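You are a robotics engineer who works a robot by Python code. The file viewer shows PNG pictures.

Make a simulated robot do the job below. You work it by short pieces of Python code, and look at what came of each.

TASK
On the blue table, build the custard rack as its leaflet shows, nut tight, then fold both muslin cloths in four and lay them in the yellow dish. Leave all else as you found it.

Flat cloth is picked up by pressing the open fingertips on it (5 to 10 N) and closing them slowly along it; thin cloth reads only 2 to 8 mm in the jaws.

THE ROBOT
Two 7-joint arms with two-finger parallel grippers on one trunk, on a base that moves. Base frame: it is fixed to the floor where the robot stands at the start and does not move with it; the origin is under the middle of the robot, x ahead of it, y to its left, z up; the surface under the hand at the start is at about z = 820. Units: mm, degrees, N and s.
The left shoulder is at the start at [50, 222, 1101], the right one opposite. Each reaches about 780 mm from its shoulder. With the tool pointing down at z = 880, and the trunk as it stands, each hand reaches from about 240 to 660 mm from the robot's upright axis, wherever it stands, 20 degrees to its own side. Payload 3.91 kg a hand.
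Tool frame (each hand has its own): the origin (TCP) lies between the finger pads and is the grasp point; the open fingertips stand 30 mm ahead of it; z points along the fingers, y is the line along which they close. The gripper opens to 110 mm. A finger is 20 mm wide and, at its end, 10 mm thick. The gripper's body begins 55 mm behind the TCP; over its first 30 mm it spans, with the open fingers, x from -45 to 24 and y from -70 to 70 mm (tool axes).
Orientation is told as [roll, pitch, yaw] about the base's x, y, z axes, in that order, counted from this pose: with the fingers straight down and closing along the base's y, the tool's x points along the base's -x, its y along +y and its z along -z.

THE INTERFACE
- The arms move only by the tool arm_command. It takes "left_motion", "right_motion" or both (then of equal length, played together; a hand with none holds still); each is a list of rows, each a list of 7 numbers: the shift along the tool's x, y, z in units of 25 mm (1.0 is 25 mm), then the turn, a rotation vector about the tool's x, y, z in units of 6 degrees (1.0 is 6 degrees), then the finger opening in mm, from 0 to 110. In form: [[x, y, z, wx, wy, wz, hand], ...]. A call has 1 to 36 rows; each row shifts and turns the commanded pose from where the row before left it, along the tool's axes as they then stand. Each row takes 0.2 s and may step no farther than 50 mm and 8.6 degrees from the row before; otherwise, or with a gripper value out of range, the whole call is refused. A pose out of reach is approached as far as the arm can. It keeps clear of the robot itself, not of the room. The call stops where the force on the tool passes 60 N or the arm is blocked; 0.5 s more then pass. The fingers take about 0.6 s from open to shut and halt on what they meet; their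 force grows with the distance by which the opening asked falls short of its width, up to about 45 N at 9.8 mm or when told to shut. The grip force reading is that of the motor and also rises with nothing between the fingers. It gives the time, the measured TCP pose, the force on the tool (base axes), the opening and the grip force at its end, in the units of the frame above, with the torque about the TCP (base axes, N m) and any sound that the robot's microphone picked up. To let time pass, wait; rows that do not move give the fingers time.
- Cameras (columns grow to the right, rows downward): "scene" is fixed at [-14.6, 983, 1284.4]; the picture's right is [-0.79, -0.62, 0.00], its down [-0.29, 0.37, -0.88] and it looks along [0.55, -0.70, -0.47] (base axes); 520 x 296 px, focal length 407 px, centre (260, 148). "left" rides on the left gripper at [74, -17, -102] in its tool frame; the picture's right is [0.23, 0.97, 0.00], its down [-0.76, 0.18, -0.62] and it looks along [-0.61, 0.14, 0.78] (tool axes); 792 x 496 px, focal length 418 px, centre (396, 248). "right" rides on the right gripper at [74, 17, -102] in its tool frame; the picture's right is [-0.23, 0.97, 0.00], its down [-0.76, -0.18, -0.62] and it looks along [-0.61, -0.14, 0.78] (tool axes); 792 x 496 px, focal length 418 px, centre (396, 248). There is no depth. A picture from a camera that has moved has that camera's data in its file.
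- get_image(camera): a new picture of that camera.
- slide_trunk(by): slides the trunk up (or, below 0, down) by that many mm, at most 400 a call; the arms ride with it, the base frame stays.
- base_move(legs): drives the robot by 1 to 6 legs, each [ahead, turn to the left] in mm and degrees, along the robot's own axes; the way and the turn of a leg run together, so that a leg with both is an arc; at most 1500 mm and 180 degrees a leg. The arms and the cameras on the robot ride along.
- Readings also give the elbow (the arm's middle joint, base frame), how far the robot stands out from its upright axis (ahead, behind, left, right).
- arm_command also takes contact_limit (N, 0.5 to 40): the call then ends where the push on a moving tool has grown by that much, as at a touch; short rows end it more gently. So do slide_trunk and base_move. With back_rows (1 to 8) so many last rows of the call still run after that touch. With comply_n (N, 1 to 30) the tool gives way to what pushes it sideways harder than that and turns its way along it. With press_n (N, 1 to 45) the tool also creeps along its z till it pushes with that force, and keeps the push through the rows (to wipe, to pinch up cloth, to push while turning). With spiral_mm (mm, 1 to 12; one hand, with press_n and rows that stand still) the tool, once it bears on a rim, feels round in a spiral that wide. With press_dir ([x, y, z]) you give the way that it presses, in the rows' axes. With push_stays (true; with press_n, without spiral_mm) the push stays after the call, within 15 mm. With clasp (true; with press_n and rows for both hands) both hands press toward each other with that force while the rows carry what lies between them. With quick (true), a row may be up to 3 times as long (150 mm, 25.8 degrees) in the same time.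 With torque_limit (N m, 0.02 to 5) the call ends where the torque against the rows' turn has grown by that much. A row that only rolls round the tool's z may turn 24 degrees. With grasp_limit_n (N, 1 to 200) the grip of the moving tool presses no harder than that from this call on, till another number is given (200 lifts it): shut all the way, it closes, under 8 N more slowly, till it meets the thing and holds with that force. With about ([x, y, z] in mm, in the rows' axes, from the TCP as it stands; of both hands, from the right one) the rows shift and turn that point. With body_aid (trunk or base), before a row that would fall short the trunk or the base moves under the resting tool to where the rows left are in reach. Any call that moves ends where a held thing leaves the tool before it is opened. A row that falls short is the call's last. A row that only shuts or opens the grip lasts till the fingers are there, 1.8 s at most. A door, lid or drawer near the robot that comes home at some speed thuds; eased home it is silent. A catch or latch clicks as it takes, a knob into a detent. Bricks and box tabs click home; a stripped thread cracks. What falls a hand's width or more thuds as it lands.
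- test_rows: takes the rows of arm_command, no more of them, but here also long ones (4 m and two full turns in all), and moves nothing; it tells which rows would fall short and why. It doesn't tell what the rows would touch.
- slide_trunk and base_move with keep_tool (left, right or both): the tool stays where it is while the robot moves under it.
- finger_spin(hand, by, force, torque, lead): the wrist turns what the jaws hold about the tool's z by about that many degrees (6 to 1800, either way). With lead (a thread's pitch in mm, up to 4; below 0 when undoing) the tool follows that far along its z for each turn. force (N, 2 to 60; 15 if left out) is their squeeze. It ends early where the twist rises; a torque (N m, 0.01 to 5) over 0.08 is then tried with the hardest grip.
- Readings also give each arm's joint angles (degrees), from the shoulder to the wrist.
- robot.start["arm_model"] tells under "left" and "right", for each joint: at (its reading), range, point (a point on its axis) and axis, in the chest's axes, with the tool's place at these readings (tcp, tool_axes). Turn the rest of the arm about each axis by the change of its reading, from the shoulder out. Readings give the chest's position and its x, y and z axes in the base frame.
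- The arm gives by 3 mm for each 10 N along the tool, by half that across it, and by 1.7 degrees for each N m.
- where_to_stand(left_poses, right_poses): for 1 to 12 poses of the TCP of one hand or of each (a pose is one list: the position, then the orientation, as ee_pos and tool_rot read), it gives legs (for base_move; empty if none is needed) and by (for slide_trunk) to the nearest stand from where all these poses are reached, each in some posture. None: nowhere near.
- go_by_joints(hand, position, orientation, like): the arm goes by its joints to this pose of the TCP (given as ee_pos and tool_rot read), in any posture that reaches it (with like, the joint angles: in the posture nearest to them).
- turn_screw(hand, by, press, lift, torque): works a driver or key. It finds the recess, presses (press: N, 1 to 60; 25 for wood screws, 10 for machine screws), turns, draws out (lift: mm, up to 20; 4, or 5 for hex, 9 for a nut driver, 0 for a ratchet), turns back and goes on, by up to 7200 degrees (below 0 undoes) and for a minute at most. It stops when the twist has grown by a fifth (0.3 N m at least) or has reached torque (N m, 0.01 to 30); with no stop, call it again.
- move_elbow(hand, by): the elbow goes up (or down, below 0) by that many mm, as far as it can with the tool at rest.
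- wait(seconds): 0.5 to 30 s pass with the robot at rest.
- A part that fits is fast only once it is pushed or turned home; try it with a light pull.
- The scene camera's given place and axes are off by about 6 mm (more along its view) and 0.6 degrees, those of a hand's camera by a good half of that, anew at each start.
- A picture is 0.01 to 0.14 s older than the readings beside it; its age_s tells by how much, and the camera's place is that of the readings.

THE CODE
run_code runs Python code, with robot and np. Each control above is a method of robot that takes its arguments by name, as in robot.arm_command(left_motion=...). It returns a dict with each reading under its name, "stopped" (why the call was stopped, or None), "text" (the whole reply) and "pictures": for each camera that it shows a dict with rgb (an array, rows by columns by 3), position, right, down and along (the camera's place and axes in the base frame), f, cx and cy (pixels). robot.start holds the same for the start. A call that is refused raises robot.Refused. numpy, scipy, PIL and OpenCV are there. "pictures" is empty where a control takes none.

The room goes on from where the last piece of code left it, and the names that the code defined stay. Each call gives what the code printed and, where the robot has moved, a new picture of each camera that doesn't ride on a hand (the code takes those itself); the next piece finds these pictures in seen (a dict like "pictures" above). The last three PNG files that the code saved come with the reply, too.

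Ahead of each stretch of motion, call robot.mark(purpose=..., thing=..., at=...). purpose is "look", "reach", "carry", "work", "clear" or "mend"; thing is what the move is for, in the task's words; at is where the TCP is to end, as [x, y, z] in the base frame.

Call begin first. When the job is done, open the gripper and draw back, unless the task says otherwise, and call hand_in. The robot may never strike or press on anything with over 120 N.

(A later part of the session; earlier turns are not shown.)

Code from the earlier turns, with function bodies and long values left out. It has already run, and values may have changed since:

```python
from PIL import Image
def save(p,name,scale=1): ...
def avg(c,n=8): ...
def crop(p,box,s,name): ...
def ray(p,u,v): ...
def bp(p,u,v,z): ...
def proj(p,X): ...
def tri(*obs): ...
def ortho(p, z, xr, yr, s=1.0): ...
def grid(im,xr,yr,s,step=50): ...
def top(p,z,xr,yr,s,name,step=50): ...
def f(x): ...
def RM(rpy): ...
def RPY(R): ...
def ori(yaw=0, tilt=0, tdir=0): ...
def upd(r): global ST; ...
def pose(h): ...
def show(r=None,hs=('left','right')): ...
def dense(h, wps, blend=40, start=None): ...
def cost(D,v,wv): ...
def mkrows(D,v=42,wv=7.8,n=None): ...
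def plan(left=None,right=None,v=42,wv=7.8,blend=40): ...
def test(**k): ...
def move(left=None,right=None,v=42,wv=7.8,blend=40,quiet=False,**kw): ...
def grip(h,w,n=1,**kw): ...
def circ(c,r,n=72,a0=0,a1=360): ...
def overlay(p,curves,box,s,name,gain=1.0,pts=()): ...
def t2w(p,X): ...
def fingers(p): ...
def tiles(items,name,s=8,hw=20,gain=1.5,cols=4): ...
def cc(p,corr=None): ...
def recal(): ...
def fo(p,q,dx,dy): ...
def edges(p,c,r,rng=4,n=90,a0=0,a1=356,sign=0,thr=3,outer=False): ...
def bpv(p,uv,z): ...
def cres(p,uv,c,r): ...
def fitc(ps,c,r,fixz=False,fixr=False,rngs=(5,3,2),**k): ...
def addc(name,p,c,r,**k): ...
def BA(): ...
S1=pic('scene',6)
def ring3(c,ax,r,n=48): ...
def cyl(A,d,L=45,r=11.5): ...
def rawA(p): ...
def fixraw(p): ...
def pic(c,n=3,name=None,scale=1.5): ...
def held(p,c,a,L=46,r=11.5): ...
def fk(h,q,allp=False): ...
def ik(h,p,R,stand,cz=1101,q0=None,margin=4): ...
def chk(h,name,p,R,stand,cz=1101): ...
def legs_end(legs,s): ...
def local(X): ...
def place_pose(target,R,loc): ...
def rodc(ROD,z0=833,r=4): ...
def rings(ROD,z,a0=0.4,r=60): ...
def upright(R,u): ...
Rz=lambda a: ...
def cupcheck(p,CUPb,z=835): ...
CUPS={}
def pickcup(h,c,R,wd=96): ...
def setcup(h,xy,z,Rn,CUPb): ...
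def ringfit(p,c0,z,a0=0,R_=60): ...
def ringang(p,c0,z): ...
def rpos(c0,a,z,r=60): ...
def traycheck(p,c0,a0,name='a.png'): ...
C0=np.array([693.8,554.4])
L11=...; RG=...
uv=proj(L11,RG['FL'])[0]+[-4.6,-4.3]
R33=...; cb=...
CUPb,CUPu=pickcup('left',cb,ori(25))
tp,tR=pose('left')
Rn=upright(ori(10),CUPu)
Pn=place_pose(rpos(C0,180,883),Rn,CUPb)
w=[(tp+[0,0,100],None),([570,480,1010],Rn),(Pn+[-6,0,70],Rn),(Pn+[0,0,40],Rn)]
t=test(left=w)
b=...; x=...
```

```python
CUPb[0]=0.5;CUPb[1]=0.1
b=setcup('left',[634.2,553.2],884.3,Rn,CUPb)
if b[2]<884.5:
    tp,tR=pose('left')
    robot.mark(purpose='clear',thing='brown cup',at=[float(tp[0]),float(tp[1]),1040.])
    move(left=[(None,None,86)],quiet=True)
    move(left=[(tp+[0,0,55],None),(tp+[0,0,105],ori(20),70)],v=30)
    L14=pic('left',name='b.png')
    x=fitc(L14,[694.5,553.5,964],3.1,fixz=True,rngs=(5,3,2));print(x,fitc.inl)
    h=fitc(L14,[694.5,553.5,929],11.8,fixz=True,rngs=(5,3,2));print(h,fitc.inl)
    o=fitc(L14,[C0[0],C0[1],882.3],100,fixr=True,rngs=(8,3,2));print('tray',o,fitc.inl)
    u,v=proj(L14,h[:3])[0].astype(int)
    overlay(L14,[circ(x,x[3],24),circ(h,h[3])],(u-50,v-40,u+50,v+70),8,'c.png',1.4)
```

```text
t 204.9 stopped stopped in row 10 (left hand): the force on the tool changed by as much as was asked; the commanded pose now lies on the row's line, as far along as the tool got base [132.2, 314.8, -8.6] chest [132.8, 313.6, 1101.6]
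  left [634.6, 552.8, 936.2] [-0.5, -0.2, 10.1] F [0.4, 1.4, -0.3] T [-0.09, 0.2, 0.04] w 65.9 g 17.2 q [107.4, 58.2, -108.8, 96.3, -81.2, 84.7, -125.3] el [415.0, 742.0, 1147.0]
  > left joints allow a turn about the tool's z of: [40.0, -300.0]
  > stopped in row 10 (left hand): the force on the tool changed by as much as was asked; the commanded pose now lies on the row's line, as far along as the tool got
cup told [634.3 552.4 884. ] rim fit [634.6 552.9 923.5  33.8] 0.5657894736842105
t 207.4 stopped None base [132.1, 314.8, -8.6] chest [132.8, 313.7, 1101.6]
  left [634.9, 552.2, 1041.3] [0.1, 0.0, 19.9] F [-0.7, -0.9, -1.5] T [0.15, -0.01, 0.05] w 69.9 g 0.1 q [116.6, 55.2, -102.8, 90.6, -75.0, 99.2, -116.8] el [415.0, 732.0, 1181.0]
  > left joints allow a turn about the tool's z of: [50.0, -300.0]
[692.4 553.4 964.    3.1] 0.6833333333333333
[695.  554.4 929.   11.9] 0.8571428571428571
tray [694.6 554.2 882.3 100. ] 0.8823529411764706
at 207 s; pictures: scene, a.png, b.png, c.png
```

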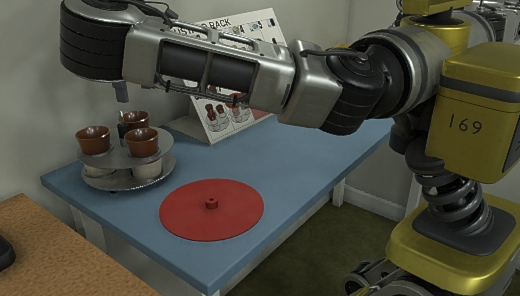

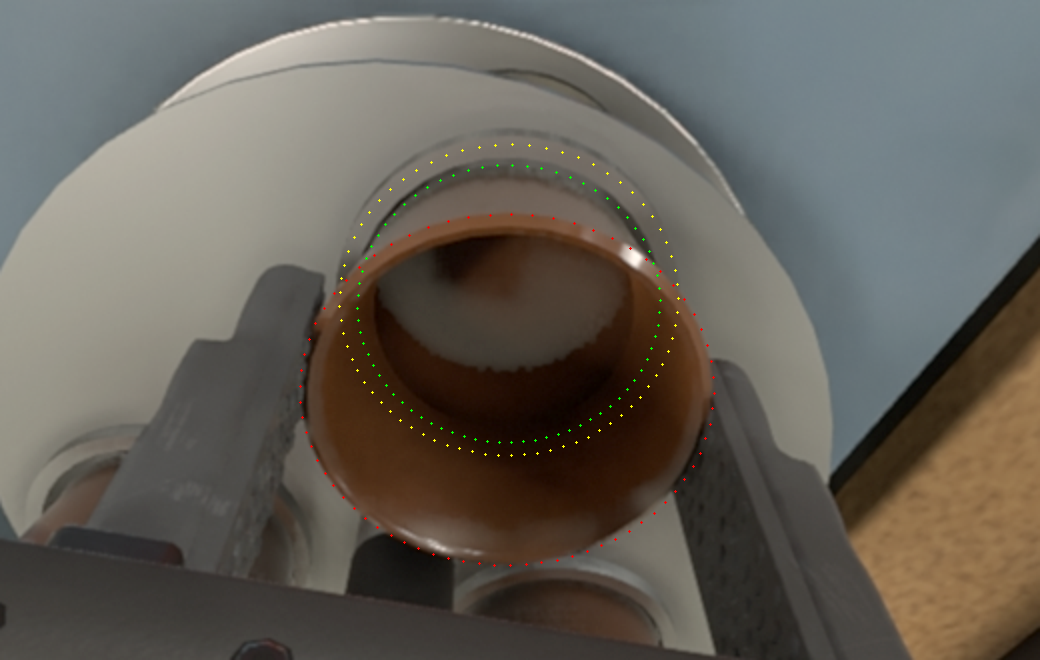

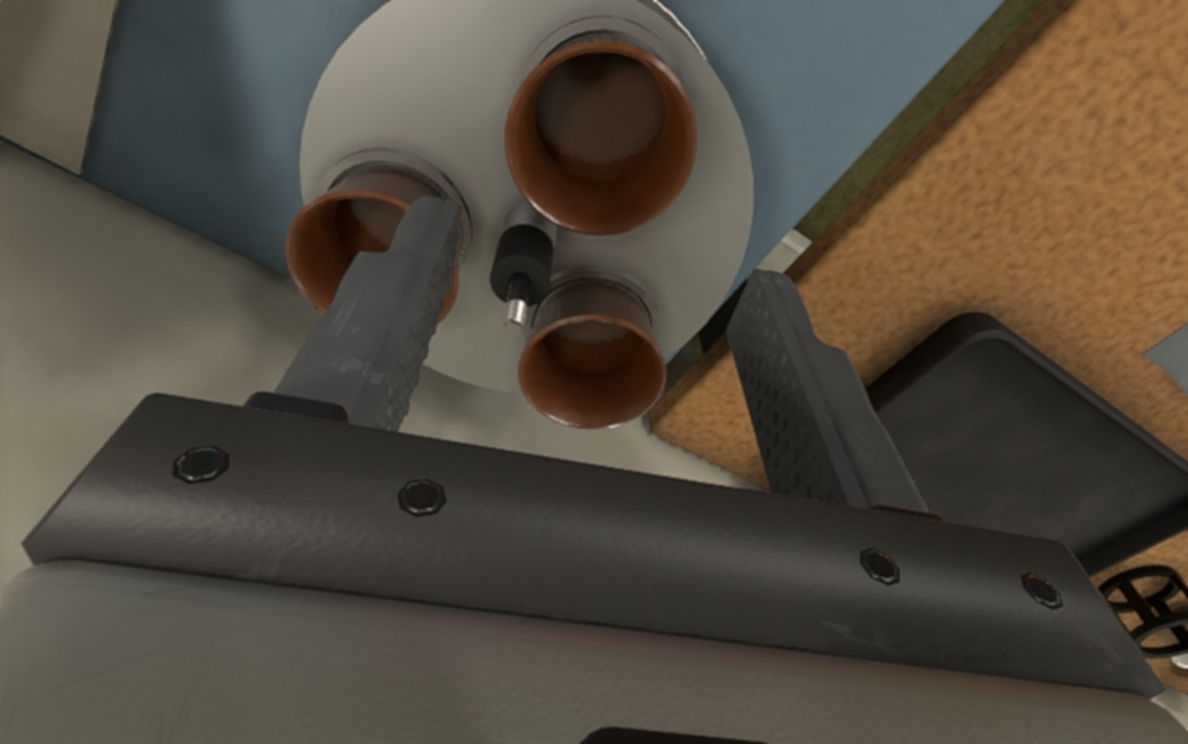

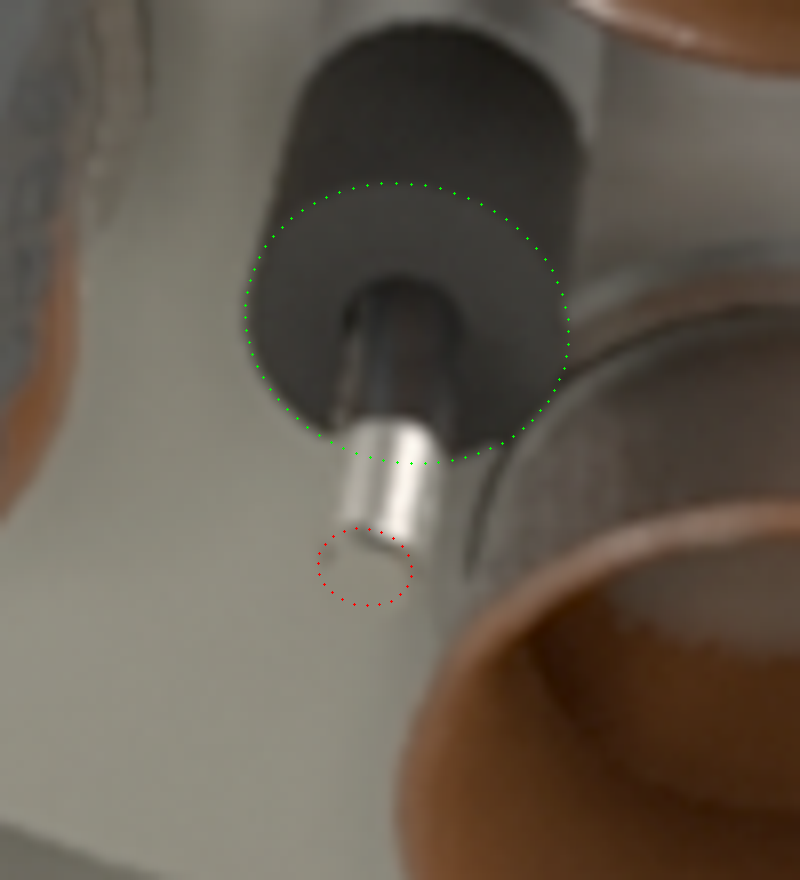

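```python
robot.mark(purpose='reach',thing='lid',at=[455.,542.,854.])
w=[([470,542,990],ori(25),60),([455,542,915],ori(25),60)]
t=test(left=w)
if 'every row' in t['text']:
    move(left=w,v=32)
    L15=pic('left')
    o=fitc(L15,[455,542,821.5],100,fixr=True,rngs=(14,8,3,2));print('lid',o,fitc.inl)
    for z in (836,838,840):
        print(fitc(L15,[o[0],o[1],z],4.5,fixz=True,rngs=(8,3,2),sign=1),fitc.inl)
    x=fitc(L15,[o[0],o[1],838],4.5,fixz=True,rngs=(8,3,2),sign=1)
    overlay(L15,[circ(x,x[3],24),circ(x,12),circ(o,12)],(330,50,470,190),6,'a.png',1.2)
```

```text
8 rows: every row is in reach
t 209.7 stopped None base [132.1, 314.8, -8.6] chest [132.8, 313.7, 1101.7]
  left [454.6, 542.5, 915.6] [-0.2, 0.3, 24.8] F [-1.5, 1.3, 0.7] T [-0.16, -0.1, 0.09] w 59.9 g 0.0 q [112.9, 79.2, -113.3, 139.4, -87.6, 86.1, -87.6] el [327.0, 802.0, 1123.0]
  > left joints allow a turn about the tool's z of: [80.0, -260.0]
lid [455.3 543.3 819.8 100. ] 0.9811320754716981
[455.2 543.4 836.    4.4] 1.0
[454.6 542.8 838.    4.3] 1.0
[453.9 542.3 840.    4.3] 1.0
at 210 s; pictures: scene, a.png
```

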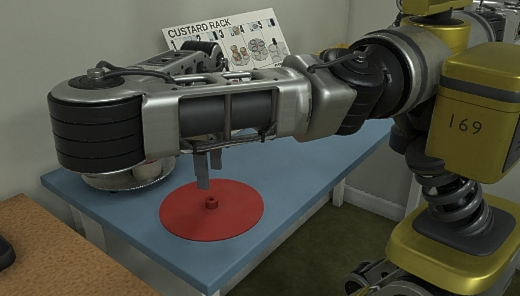

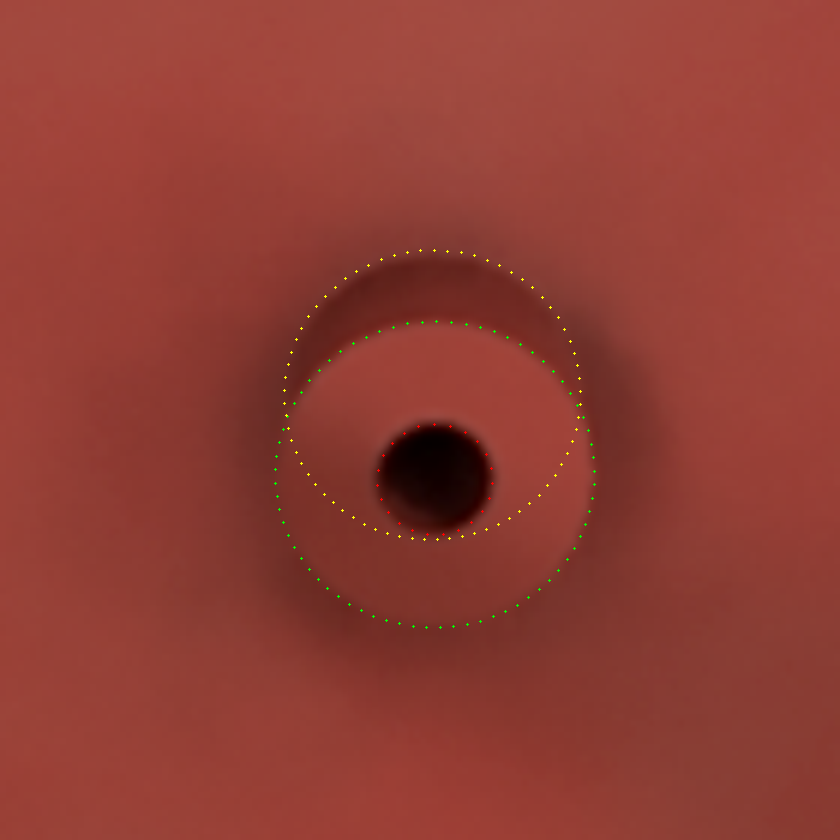

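```python
move(left=[([455.2,543.4,885],ori(25)),([455.2,543.4,853.5],ori(25))],v=10)
L16=pic('left')
x=fitc([L15,L16],[455.2,543.4,836],4.4,rngs=(8,3,2),sign=1);print(x,fitc.inl)
grip('left',0,grasp_limit_n=200)
L17=pic('left'); y=fitc(L17,x[:3],4.4,fixz=True,rngs=(8,3,2),sign=1);print(y,fitc.inl)
overlay(L17,[circ(y,y[3],24),circ(y,12)]+fingers(L17),(300,100,500,280),4,'a.png',1.2)
im=ortho(R33,835,(370,440),(-290,-220),10); im=np.clip(255*(im/255.)**.55,0,255).astype(np.uint8)
Image.fromarray(grid(im,(370,440),(-290,-220),10,10)).save('b.png')
crop(S1,(380,80,410,105),24,'c.png')
```

```text
t 211.5 stopped None base [132.2, 314.8, -8.6] chest [132.7, 313.7, 1101.7]
  left [455.1, 543.9, 853.2] [0.3, -0.1, 24.9] F [-0.6, 0.2, -1.0] T [0.13, -0.06, 0.01] w 59.9 g 0.0 q [102.7, 77.4, -118.5, 137.8, -100.3, 77.5, -85.8] el [338.0, 798.0, 1110.0]
  > left joints allow a turn about the tool's z of: [80.0, -250.0]
[455.1 543.3 836.2   4.4] 1.0
t 212.0 stopped None base [132.2, 314.8, -8.6] chest [132.9, 313.8, 1101.6]
  left [455.3, 543.4, 853.1] [0.1, -0.1, 24.9] F [-1.4, 0.4, -0.4] T [-0.19, -0.06, 0.09] w 22.7 g 45.5 q [102.7, 77.4, -118.5, 137.9, -100.3, 77.4, -85.7] el [338.0, 798.0, 1110.0]
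  > left joints allow a turn about the tool's z of: [80.0, -250.0]
[455.  543.6 836.2   4.5] 1.0
at 212 s; pictures: scene, a.png, b.png, c.png
```

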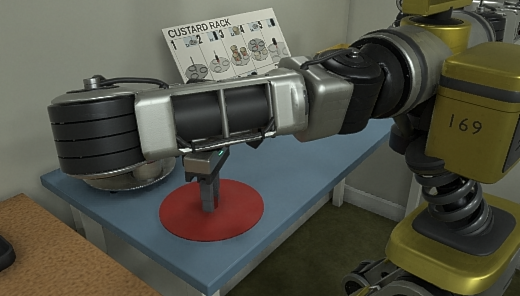

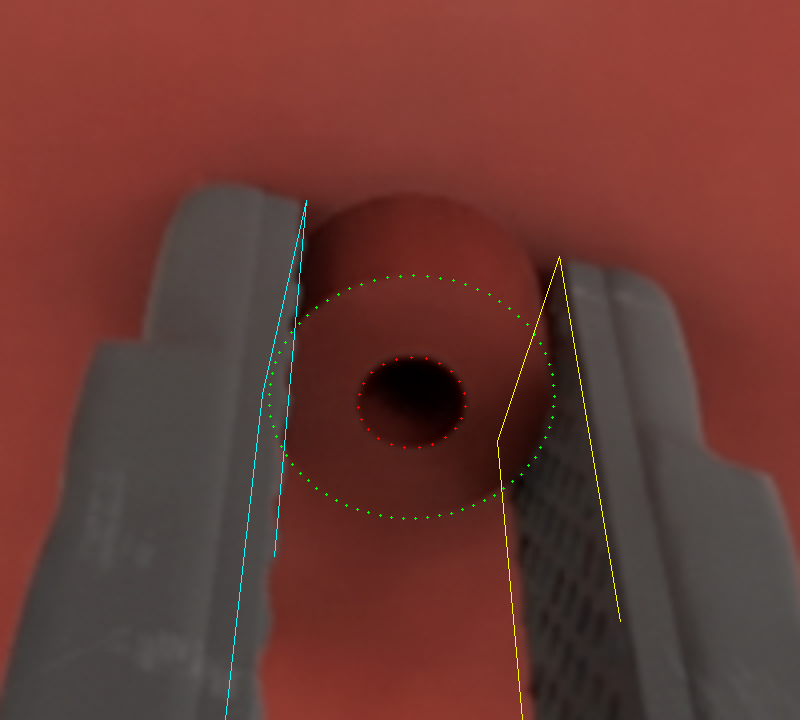

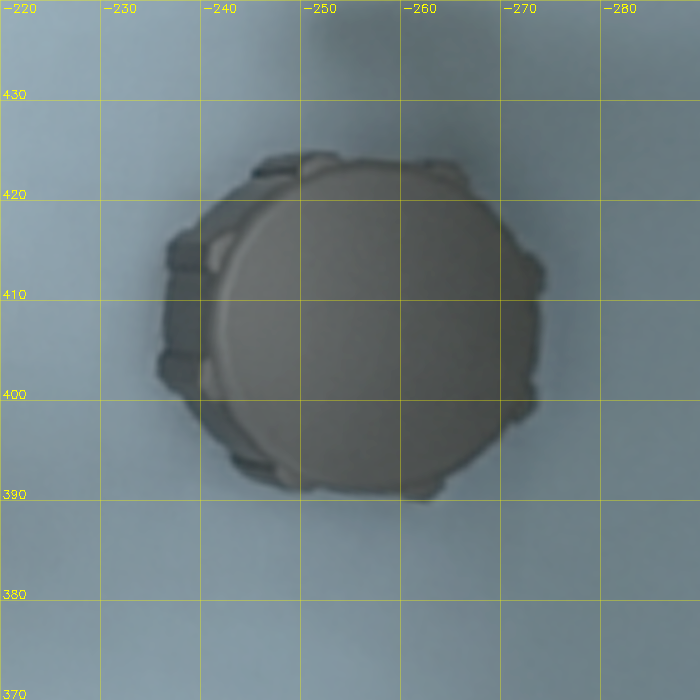

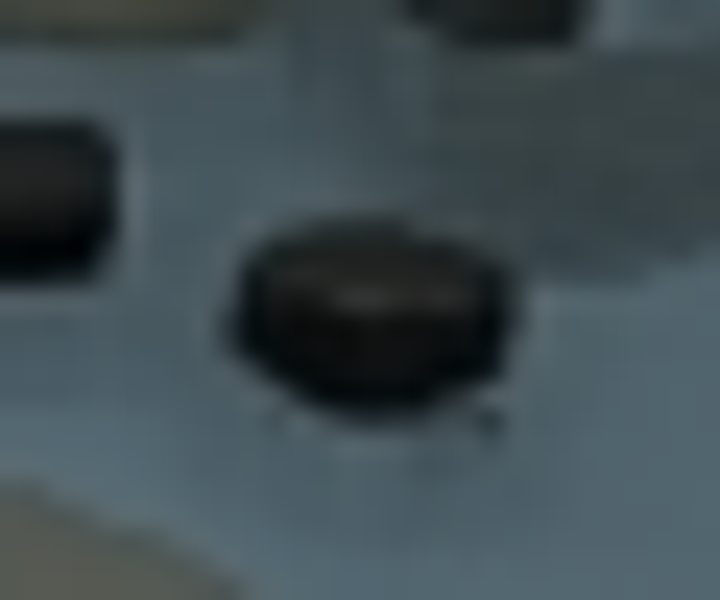

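```python
tp,tR=pose('left')
LDh=tR.T@(y[:3]-tp); LDb=tR.T@(np.array([y[0],y[1],819.0])-tp); LDu=tR.T@np.array([0,0,1.]); print(LDb)
Rl=upright(ori(25),LDu)
ROD=np.array([694.7,554.2,964.])
robot.mark(purpose='carry',thing='lid',at=[694.7,554.2,963.])
w=[([tp[0]+8,tp[1],1025],Rl),(place_pose(ROD+[0,0,24],Rl,LDb),Rl),(place_pose(ROD+[0,0,5],Rl,LDb),Rl)]
t=test(left=w)
if 'every row' in t['text']:
    move(left=w[:2],v=30,blend=45)
    move(left=w[2:],v=6)
    L18=pic('left'); print(t2w(L18,LDb)[0], fitc(L18,t2w(L18,LDh)[0],4.4,fixz=True,rngs=(6,3,2)),fitc.inl)
    o=fitc(L18,t2w(L18,LDb)[0]+[0,0,1],100,fixr=True,rngs=(6,3,2));print('lid',o,fitc.inl)
    S8=pic('scene',6); crop(S8,(50,50,200,200),7,'a.png')
```

```text
[ 0.3  0.2 34.1]
11 rows: every row is in reach
t 215.4 stopped None base [132.1, 314.8, -8.6] chest [133.1, 313.7, 1101.8]
  left [695.5, 555.0, 1020.9] [0.2, -0.1, 25.3] F [-2.5, 0.9, -3.6] T [-0.06, -0.34, 0.03] w 22.7 g 45.1 q [111.4, 46.8, -104.1, 73.4, -76.8, 96.0, -120.9] el [447.0, 698.0, 1177.0]
  > left joints allow a turn about the tool's z of: [50.0, -300.0]
t 216.7 stopped None base [132.2, 314.8, -8.6] chest [133.1, 313.8, 1101.5]
  left [695.0, 554.3, 1003.5] [0.1, -0.1, 24.8] F [-1.0, 3.2, -2.1] T [-0.43, -0.15, 0.02] w 22.7 g 44.8 q [110.9, 47.3, -106.2, 74.9, -76.5, 93.1, -120.9] el [446.0, 700.0, 1173.0]
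  > left joints allow a turn about the tool's z of: [50.0, -300.0]
[694.7 554.5 969.4] [694.7 554.4 986.6   4.5] 1.0
lid [695.  554.4 970.6 100. ] 0.8809523809523809
at 217 s; pictures: scene, a.png
```

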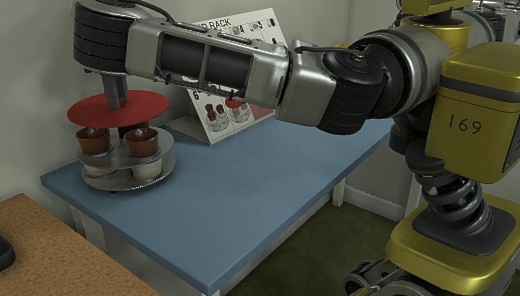

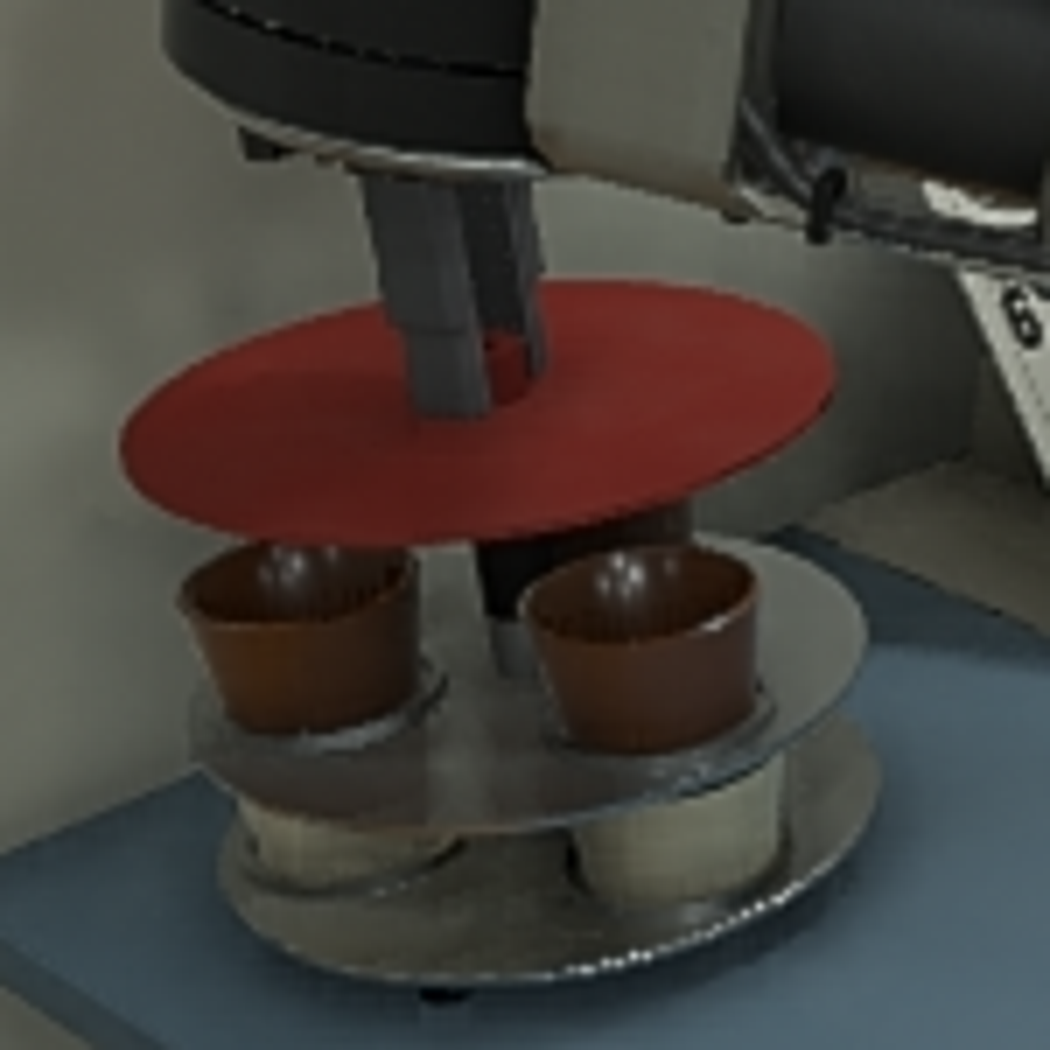

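```python
r=move(left=[(place_pose([ROD[0],ROD[1],926.5],Rl,LDb),Rl)],v=3,contact_limit=7)
tp,tR=pose('left'); print('bottom',tp+tR@LDb)
L19=pic('left'); crop(L19,(300,100,500,300),4,'a.png')
```

```text
t 219.4 stopped stopped in row 11 (left hand): the force on the tool changed by as much as was asked; the commanded pose now lies on the row's line, as far along as the tool got base [132.2, 314.8, -8.6] chest [132.9, 313.7, 1101.5]
  left [695.0, 553.7, 983.5] [0.1, -0.2, 24.8] F [-2.5, 1.2, -0.5] T [-0.11, -0.39, 0.1] w 22.7 g 44.9 q [108.7, 47.9, -106.3, 76.1, -77.6, 90.9, -120.3] el [447.0, 702.0, 1165.0]
  > left joints allow a turn about the tool's z of: [50.0, -300.0]
  > stopped in row 11 (left hand): the force on the tool changed by as much as was asked; the commanded pose now lies on the row's line, as far along as the tool got
bottom [694.7 553.9 949.4]
at 219 s; pictures: scene, a.png
```

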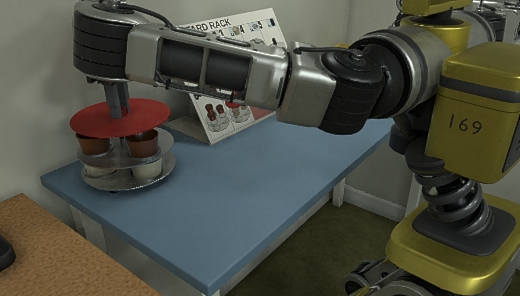

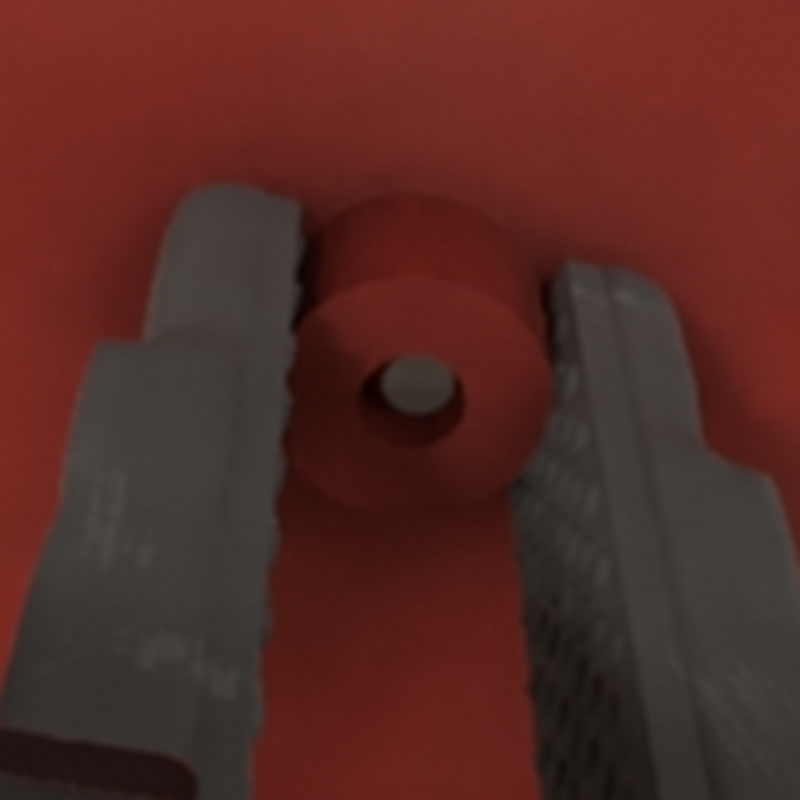

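```python
robot.mark(purpose='work',thing='lid',at=[694.7,554.5,963.])
r=upd(robot.arm_command(left_motion=[[0,0.7/25,0,0,0,0,0]]+[[0,0,0,0,0,0,0]]*11,press_n=6)); show(r,['left'])
tp,tR=pose('left'); print('bottom',tp+tR@LDb)
L20=pic('left'); crop(L20,(300,100,500,300),4,'a.png')
```

```text
t 221.9 stopped None base [132.2, 314.8, -8.6] chest [132.7, 313.5, 1101.5]
  left [694.5, 554.0, 983.5] [-0.1, -0.4, 24.8] F [-0.9, -0.6, 3.1] T [-0.08, -0.41, 0.11] w 22.7 g 45.1 q [108.7, 48.2, -106.2, 76.5, -77.8, 90.7, -120.2] el [446.0, 703.0, 1164.0]
  > left joints allow a turn about the tool's z of: [50.0, -300.0]
bottom [694.4 554.1 949.4]
at 222 s; pictures: scene, a.png
```

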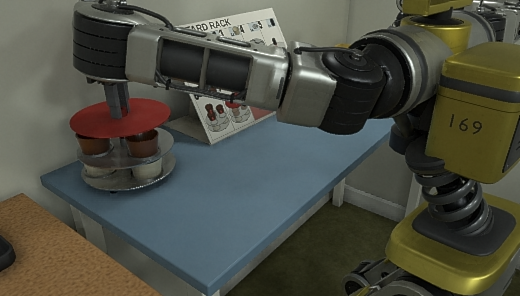

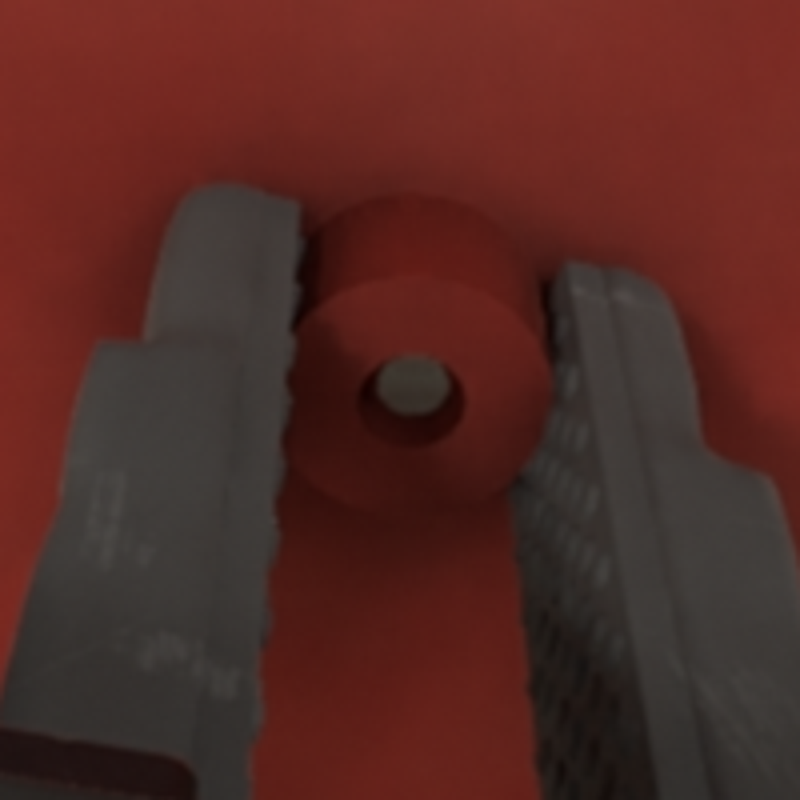

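```python
z=[0,0,0,0,0,0,0]
rows=[[0.7/25,0,0,0,0,0,0],z,[-1.4/25,0,0,0,0,0,0],z,[0.7/25,0,0,0,0,0,0]]+[z]*7
r=upd(robot.arm_command(left_motion=rows,press_n=8)); show(r,['left'])
tp,tR=pose('left'); print('bottom',tp+tR@LDb)
L20=pic('left'); crop(L20,(300,100,500,300),4,'a.png')
```

```text
t 224.5 stopped None base [132.2, 314.8, -8.6] chest [132.6, 313.5, 1101.6]
  left [694.4, 554.1, 983.5] [-0.1, -0.4, 24.8] F [-1.6, 0.0, 5.1] T [-0.06, -0.49, 0.15] w 22.7 g 45.1 q [108.6, 48.2, -106.1, 76.4, -77.8, 90.7, -120.2] el [446.0, 703.0, 1164.0]
  > left joints allow a turn about the tool's z of: [50.0, -300.0]
bottom [694.3 554.2 949.4]
at 225 s; pictures: scene, a.png
```

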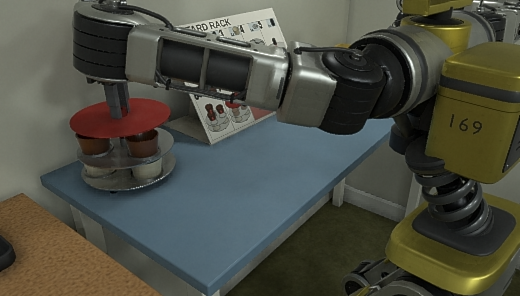

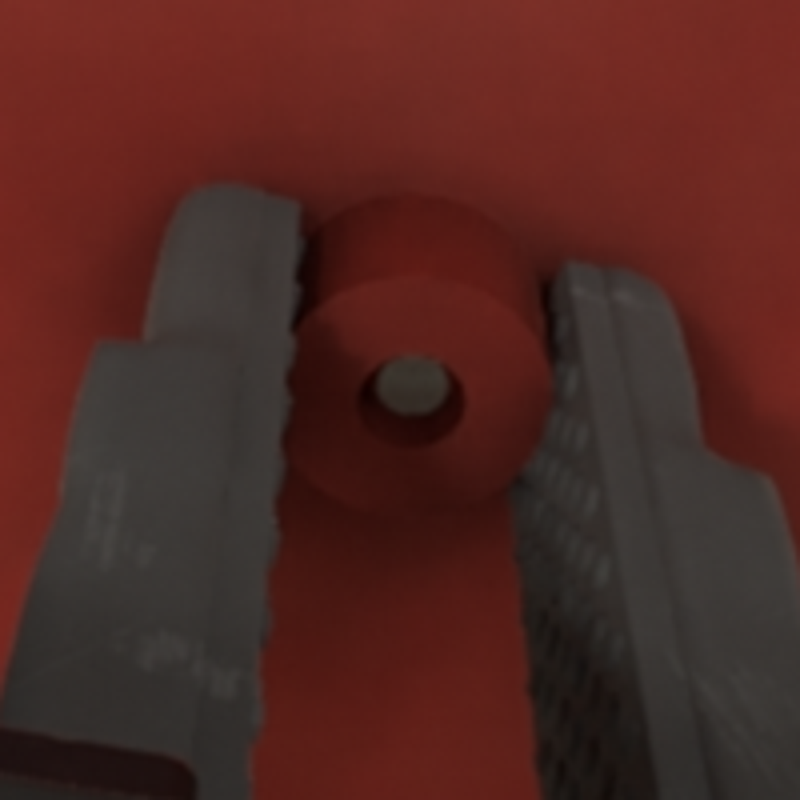

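```python
r=upd(robot.arm_command(left_motion=[z]*2,press_n=6,spiral_mm=2)); show(r,['left'])
tp,tR=pose('left'); print('bottom',tp+tR@LDb)
L21=pic('left'); crop(L21,(300,100,500,300),4,'a.png')
```

```text
t 228.1 stopped stopped in row 2 (left hand): it sank and bears again, or is held from two sides; the commanded pose is now the measured one base [132.1, 314.8, -8.6] chest [133.0, 313.7, 1101.4]
  left [695.0, 554.4, 965.2] [0.4, 0.4, 24.9] F [-2.8, 1.6, -1.7] T [-0.18, -0.39, 0.23] w 22.4 g 45.4 q [106.5, 48.0, -106.3, 76.2, -78.3, 89.4, -120.2] el [449.0, 702.0, 1157.0]
  > left joints allow a turn about the tool's z of: [50.0, -300.0]
  > the left tool went since the first touch: [0.6, 0.3, -18.4]
  > stopped in row 2 (left hand): it sank and bears again, or is held from two sides; the commanded pose is now the measured one
bottom [694.3 554.6 931.1]
at 228 s; pictures: scene, a.png
```

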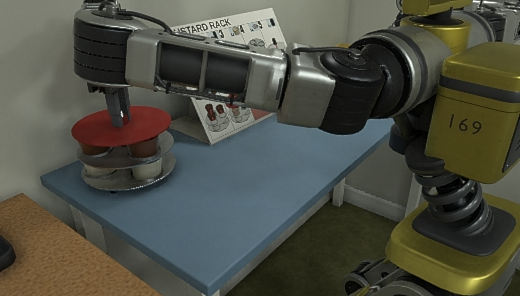

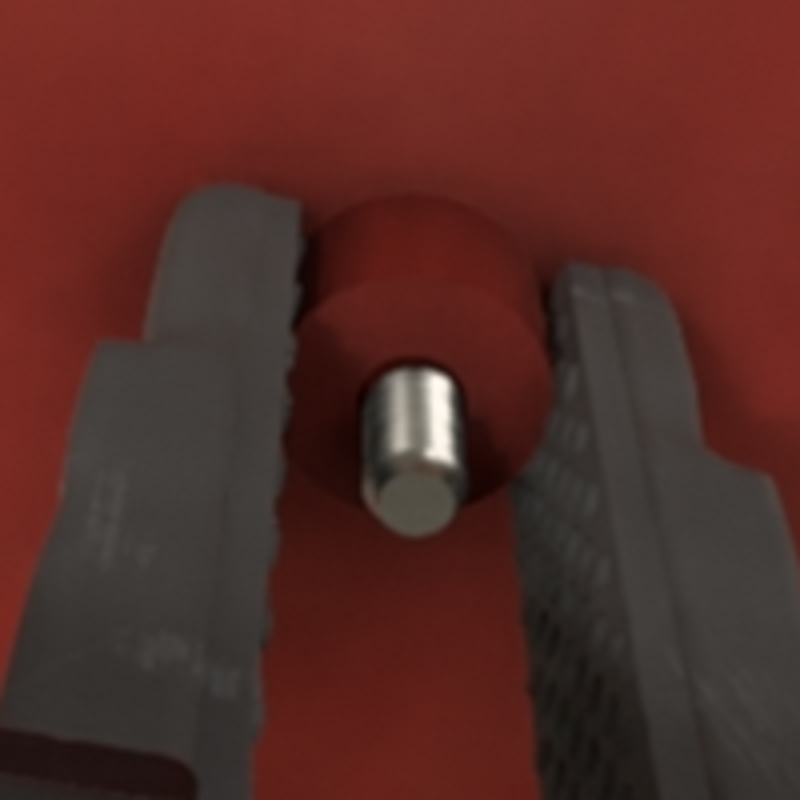

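```python
tp,tR=pose('left')
robot.mark(purpose='clear',thing='lid',at=[480.,460.,1020.])
move(left=[(None,None,50)],quiet=True)
move(left=[(tp+[0,0,60],None),([480,460,1020],ori(20),60)],v=32,blend=25)
robot.mark(purpose='reach',thing='nut',at=[407.4,-256.5,854.])
move(right=[([407.4,-256.3,885],ori(-92),70)],v=12)
R34=pic('right')
x=fitc([R33,R34],[407.4,-257.5,835],16.4,rngs=(6,3,2),a0=-170,a1=-10);print(x,fitc.inl)
overlay(R34,[circ(x,x[3]),circ([x[0],x[1],819.3],x[3])],(320,70,480,220),6,'a.png',1.8)
S9=pic('scene',6); crop(S9,(60,95,190,200),8,'b.png')
```

```text
t 231.4 stopped None base [132.2, 314.8, -8.6] chest [132.8, 313.6, 1101.4]
  left [480.1, 460.2, 1020.5] [-0.1, 0.2, 20.3] F [-2.1, -1.4, -1.4] T [0.24, -0.2, -0.01] w 59.4 g 0.0 q [120.4, 56.7, -99.7, 127.6, -67.1, 92.5, -81.3] el [405.0, 739.0, 1190.0]
  > left joints allow a turn about the tool's z of: [90.0, -270.0]
t 232.7 stopped None base [132.1, 314.8, -8.6] chest [132.8, 313.6, 1101.4]
  right [407.2, -256.6, 884.9] [0.2, 0.0, -92.0] F [-1.3, 2.1, 0.6] T [-0.32, -0.12, 0.16] w 69.9 g 0.1 q [79.4, 90.7, -84.4, 93.9, -90.2, 84.7, -93.2] el [123.0, -210.0, 1100.0]
  > right joints allow a turn about the tool's z of: [260.0, -80.0]
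[ 407.7 -256.   838.    16.7] 0.6575342465753424
at 233 s; pictures: scene, a.png, b.png
```

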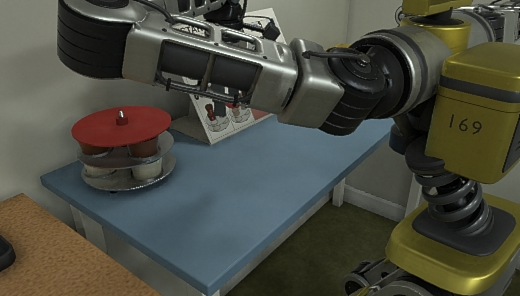

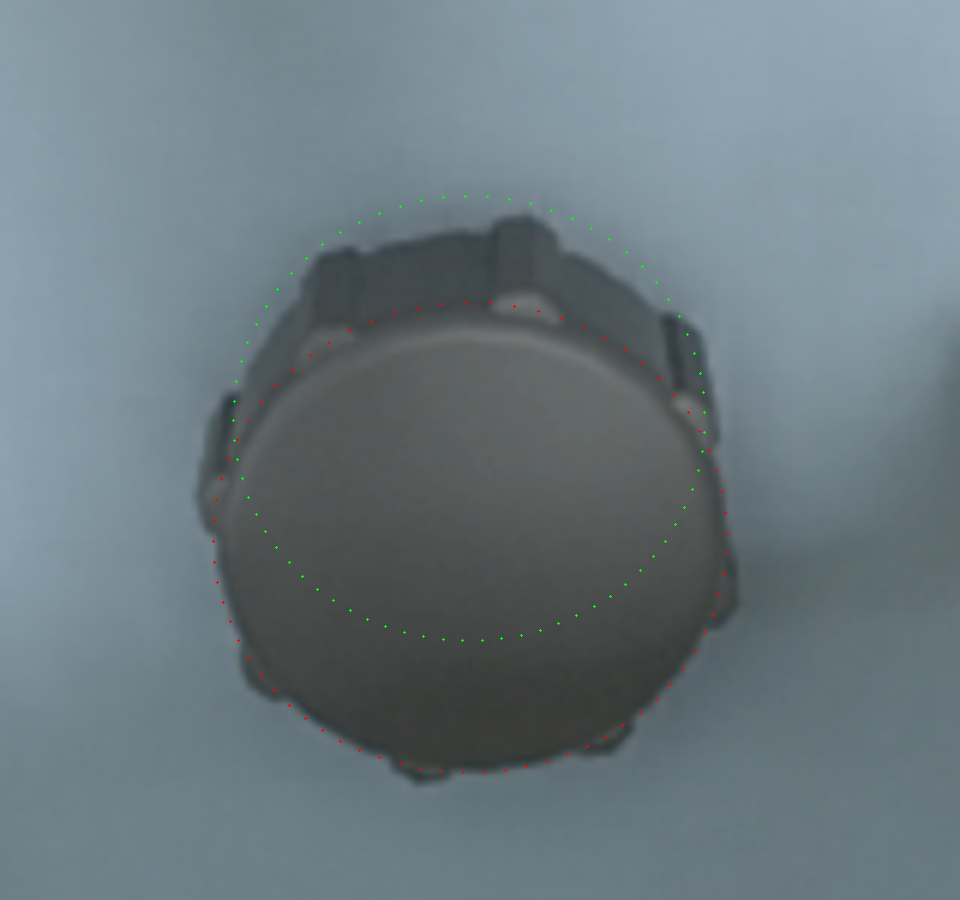

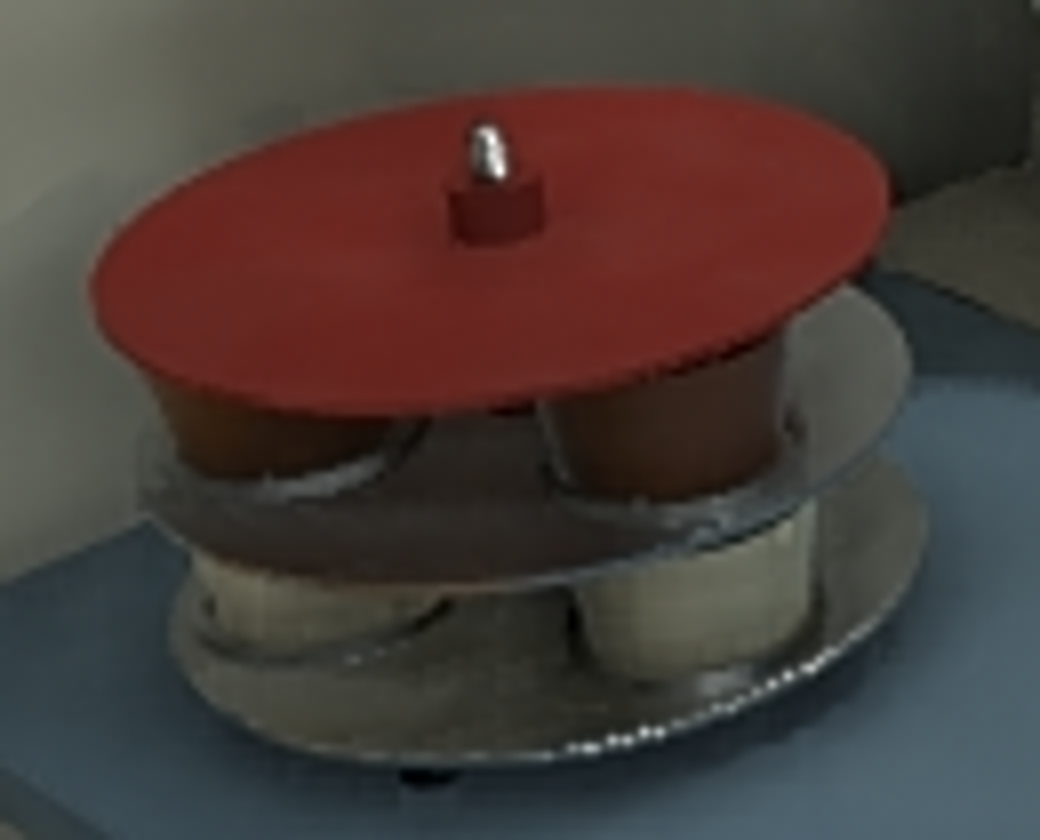

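```python
move(right=[([407.7,-256.3,854],ori(-92),60)],v=8)
R35=pic('right')
x=fitc([R33,R34,R35],[407.7,-256.2,837.5],16.5,rngs=(4,3,2),a0=-170,a1=-10);print(x,fitc.inl)
grip('right',0,grasp_limit_n=25)
R36=pic('right')
y=fitc(R36,x[:3],x[3],fixz=True,fixr=True,rngs=(5,3,2),a0=-150,a1=-30);print(y,fitc.inl)
overlay(R36,[circ(y,y[3]),circ([y[0],y[1],824],y[3])]+fingers(R36),(300,100,500,280),5,'a.png',1.8)
```

```text
t 234.2 stopped None base [132.2, 314.8, -8.6] chest [132.8, 313.7, 1101.4]
  right [407.9, -256.2, 854.2] [-0.6, 0.1, -92.0] F [-0.6, 1.0, 1.1] T [-0.16, -0.13, 0.44] w 59.9 g 0.0 q [76.1, 89.2, -86.6, 92.4, -90.6, 80.1, -93.2] el [130.0, -211.0, 1097.0]
  > right joints allow a turn about the tool's z of: [260.0, -80.0]
[ 407.7 -256.2  837.8   16.7] 0.7101449275362319
t 236.0 stopped None base [132.2, 314.8, -8.6] chest [132.9, 313.7, 1101.4]
  right [407.8, -255.7, 854.2] [-0.3, -0.3, -91.9] F [-0.6, 0.8, 1.4] T [-0.21, -0.13, 0.25] w 32.4 g 26.1 q [76.0, 89.5, -86.6, 92.9, -90.9, 79.8, -92.9] el [128.0, -211.0, 1097.0]
  > right joints allow a turn about the tool's z of: [260.0, -80.0]
[ 407.7 -255.9  837.8   16.7] 0.88
at 236 s; pictures: scene, a.png
```

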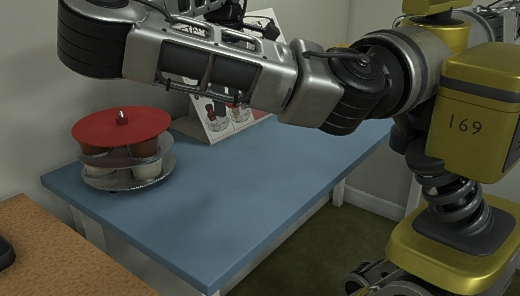

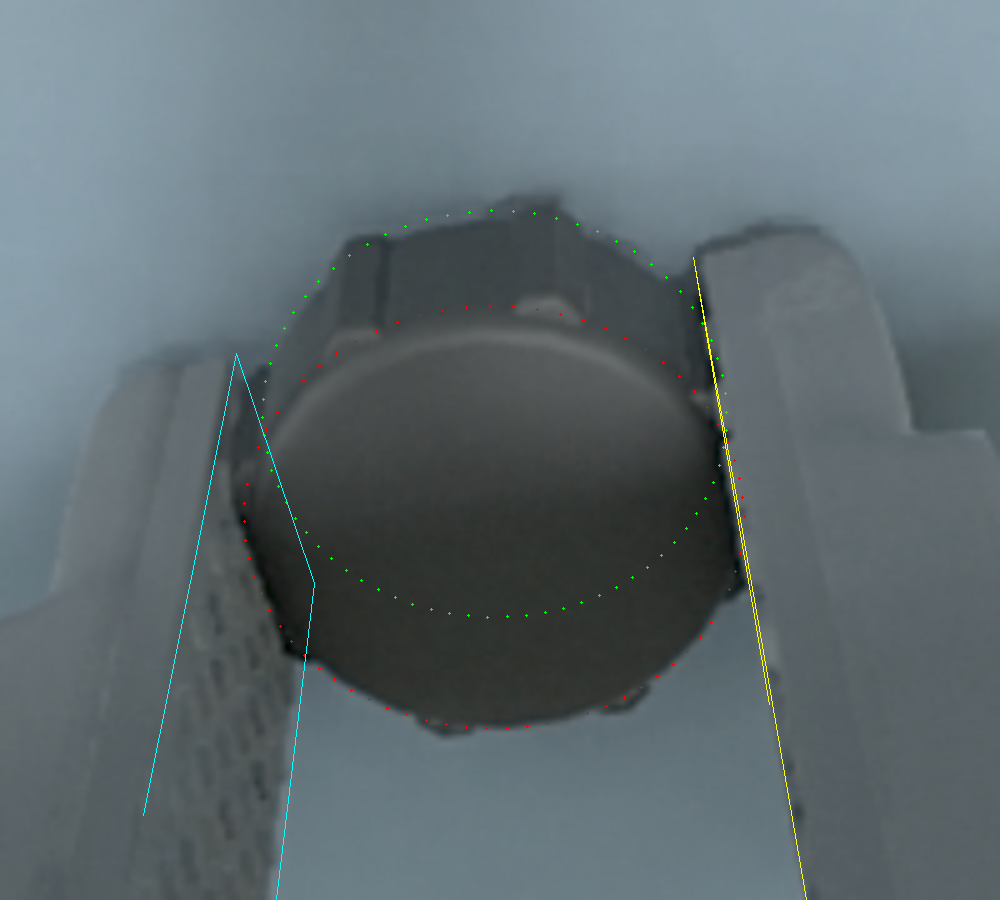

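```python
tp,tR=pose('right')
NTb=tR.T@(np.array([y[0],y[1],819.3])-tp); NTu=tR.T@np.array([0,0,1.]); print(NTb,NTu*100)
robot.mark(purpose='carry',thing='nut',at=[694.8,553.6,995.])
move(right=[(tp+[0,0,70],None),([500,80,1040],ori(-55))],v=40)
r=upd(robot.base_move(legs=[[0,47]])); show(r)
Rn=ori(-5)
ROD=np.array([694.8,553.4,964.])
w=[(place_pose(ROD+[0,0,42],Rn,NTb),Rn)]
t=test(right=w)
if 'every row' in t['text']:
    move(right=w,v=30)
    R37=pic('right')
    x=fitc(R37,ROD,3.1,fixz=True,rngs=(6,3,2));print(x,fitc.inl)
    h=fitc(R37,[ROD[0],ROD[1],948],12,fixz=True,rngs=(6,3,2));print(h,fitc.inl)
    o=fitc(R37,[ROD[0],ROD[1],932],100,fixr=True,rngs=(8,3,2));print(o,fitc.inl)
    overlay(R37,[circ(x,x[3],24),circ(h,h[3]),circ(t2w(R37,NTb)[0]+[0,0,18.5],16.7)],(330,60,470,240),5,'a.png',1.5)
```

```text
[ 0.   0.1 34.9] [  -0.5   -0.5 -100. ]
t 239.1 stopped None base [132.2, 314.8, -8.6] chest [132.8, 313.7, 1102.2]
  right [499.9, 78.8, 1041.8] [0.4, 0.3, -55.0] F [-1.0, 0.1, -0.8] T [-0.02, -0.27, -0.01] w 32.4 g 26.6 q [103.5, 46.5, -81.3, 109.0, -74.7, 103.7, -68.3] el [331.0, -145.0, 1156.0]
  > right joints allow a turn about the tool's z of: [260.0, -100.0]
t 241.7 stopped None base [133.8, 312.8, 39.4] chest [132.9, 313.5, 1102.2]
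  left [256.7, 669.7, 1020.4] [-0.2, 0.2, 68.2] F [-3.4, -1.3, 0.0] T [0.08, -0.35, 0.1] w 59.4 g 0.0 q [120.2, 56.8, -99.7, 127.7, -67.2, 92.4, -81.4] el [-1.0, 800.0, 1190.0]
  right [553.5, 428.2, 1041.6] [0.5, 0.3, -7.1] F [-1.0, -0.3, -1.2] T [0.0, -0.12, 0.05] w 32.4 g 26.7 q [103.4, 46.6, -81.3, 109.0, -74.8, 103.6, -68.3] el [605.0, 153.0, 1156.0]
6 rows: every row is in reach
t 243.7 stopped None base [133.8, 312.8, 39.4] chest [132.9, 313.7, 1102.2]
  right [694.9, 553.6, 1040.7] [-0.2, -0.1, -5.2] F [-2.0, 0.2, -0.7] T [-0.08, -0.23, 0.08] w 32.4 g 27.1 q [101.8, 17.6, -85.6, 46.5, -87.4, 103.6, -105.6] el [576.0, 300.0, 1163.0]
  > right joints allow a turn about the tool's z of: [280.0, -60.0]
[694.5 553.5 964.    3.7] 0.8202247191011236
[695.4 552.7 948.   12. ] 0.8846153846153846
[695.3 552.4 932.  100. ] 0.88
at 244 s; pictures: scene, a.png
```

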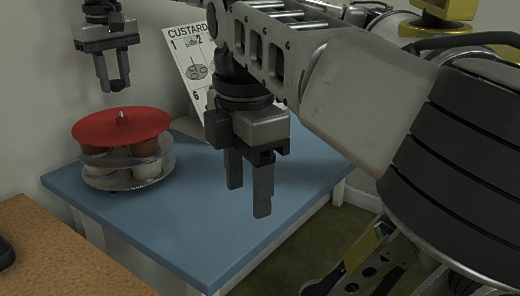

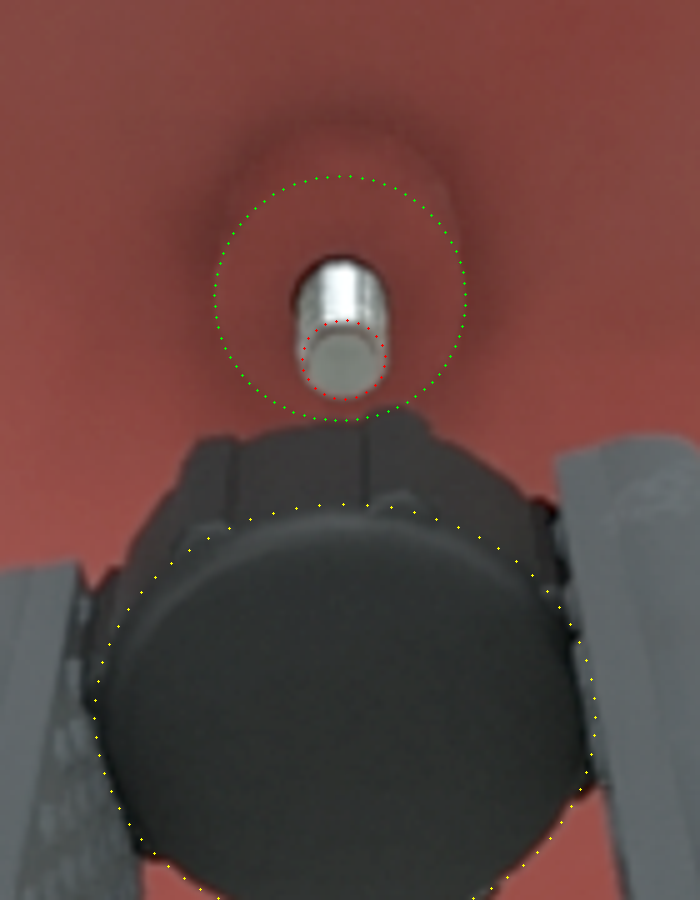

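```python
ROD=np.array([695.1,553.2,964.])
move(right=[(place_pose(ROD+[0,0,5],Rn,NTb),Rn)],v=10)
tp,tR=pose('right'); print('bottom',tp+tR@NTb)
r=move(right=[(place_pose(ROD+[0,0,2],Rn,NTb),Rn),(place_pose(ROD+[0,0,-12],Rn,NTb),Rn)],v=2,blend=.5,contact_limit=5)
tp,tR=pose('right'); print('bottom',tp+tR@NTb)
R38=pic('right'); crop(R38,(300,80,500,300),4,'a.png')
S10=pic('scene',6); crop(S10,(90,80,160,140),14,'b.png')
```

```text
t 244.9 stopped None base [133.8, 312.8, 39.4] chest [132.9, 313.7, 1102.2]
  right [695.4, 553.3, 1004.3] [0.2, 0.2, -4.8] F [-1.8, -0.9, 1.1] T [0.04, -0.23, 0.16] w 32.4 g 26.4 q [98.1, 19.8, -86.0, 50.7, -88.0, 99.8, -104.4] el [584.0, 291.0, 1144.0]
  > right joints allow a turn about the tool's z of: [270.0, -60.0]
bottom [695.3 553.5 969.4]
t 247.6 stopped stopped in row 11 (right hand): the force on the tool changed by as much as was asked; the commanded pose now lies on the row's line, as far along as the tool got base [133.8, 312.8, 39.4] chest [132.9, 313.7, 1102.2]
  right [695.0, 553.6, 987.5] [-0.2, -0.1, -4.8] F [-1.3, -0.2, 1.5] T [0.02, -0.24, 0.21] w 32.4 g 26.5 q [96.5, 20.2, -86.6, 52.0, -88.8, 98.3, -103.7] el [586.0, 290.0, 1136.0]
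  > right joints allow a turn about the tool's z of: [270.0, -60.0]
  > stopped in row 11 (right hand): the force on the tool changed by as much as was asked; the commanded pose now lies on the row's line, as far along as the tool got
bottom [695.  553.6 952.6]
at 248 s; pictures: scene, a.png, b.png
```

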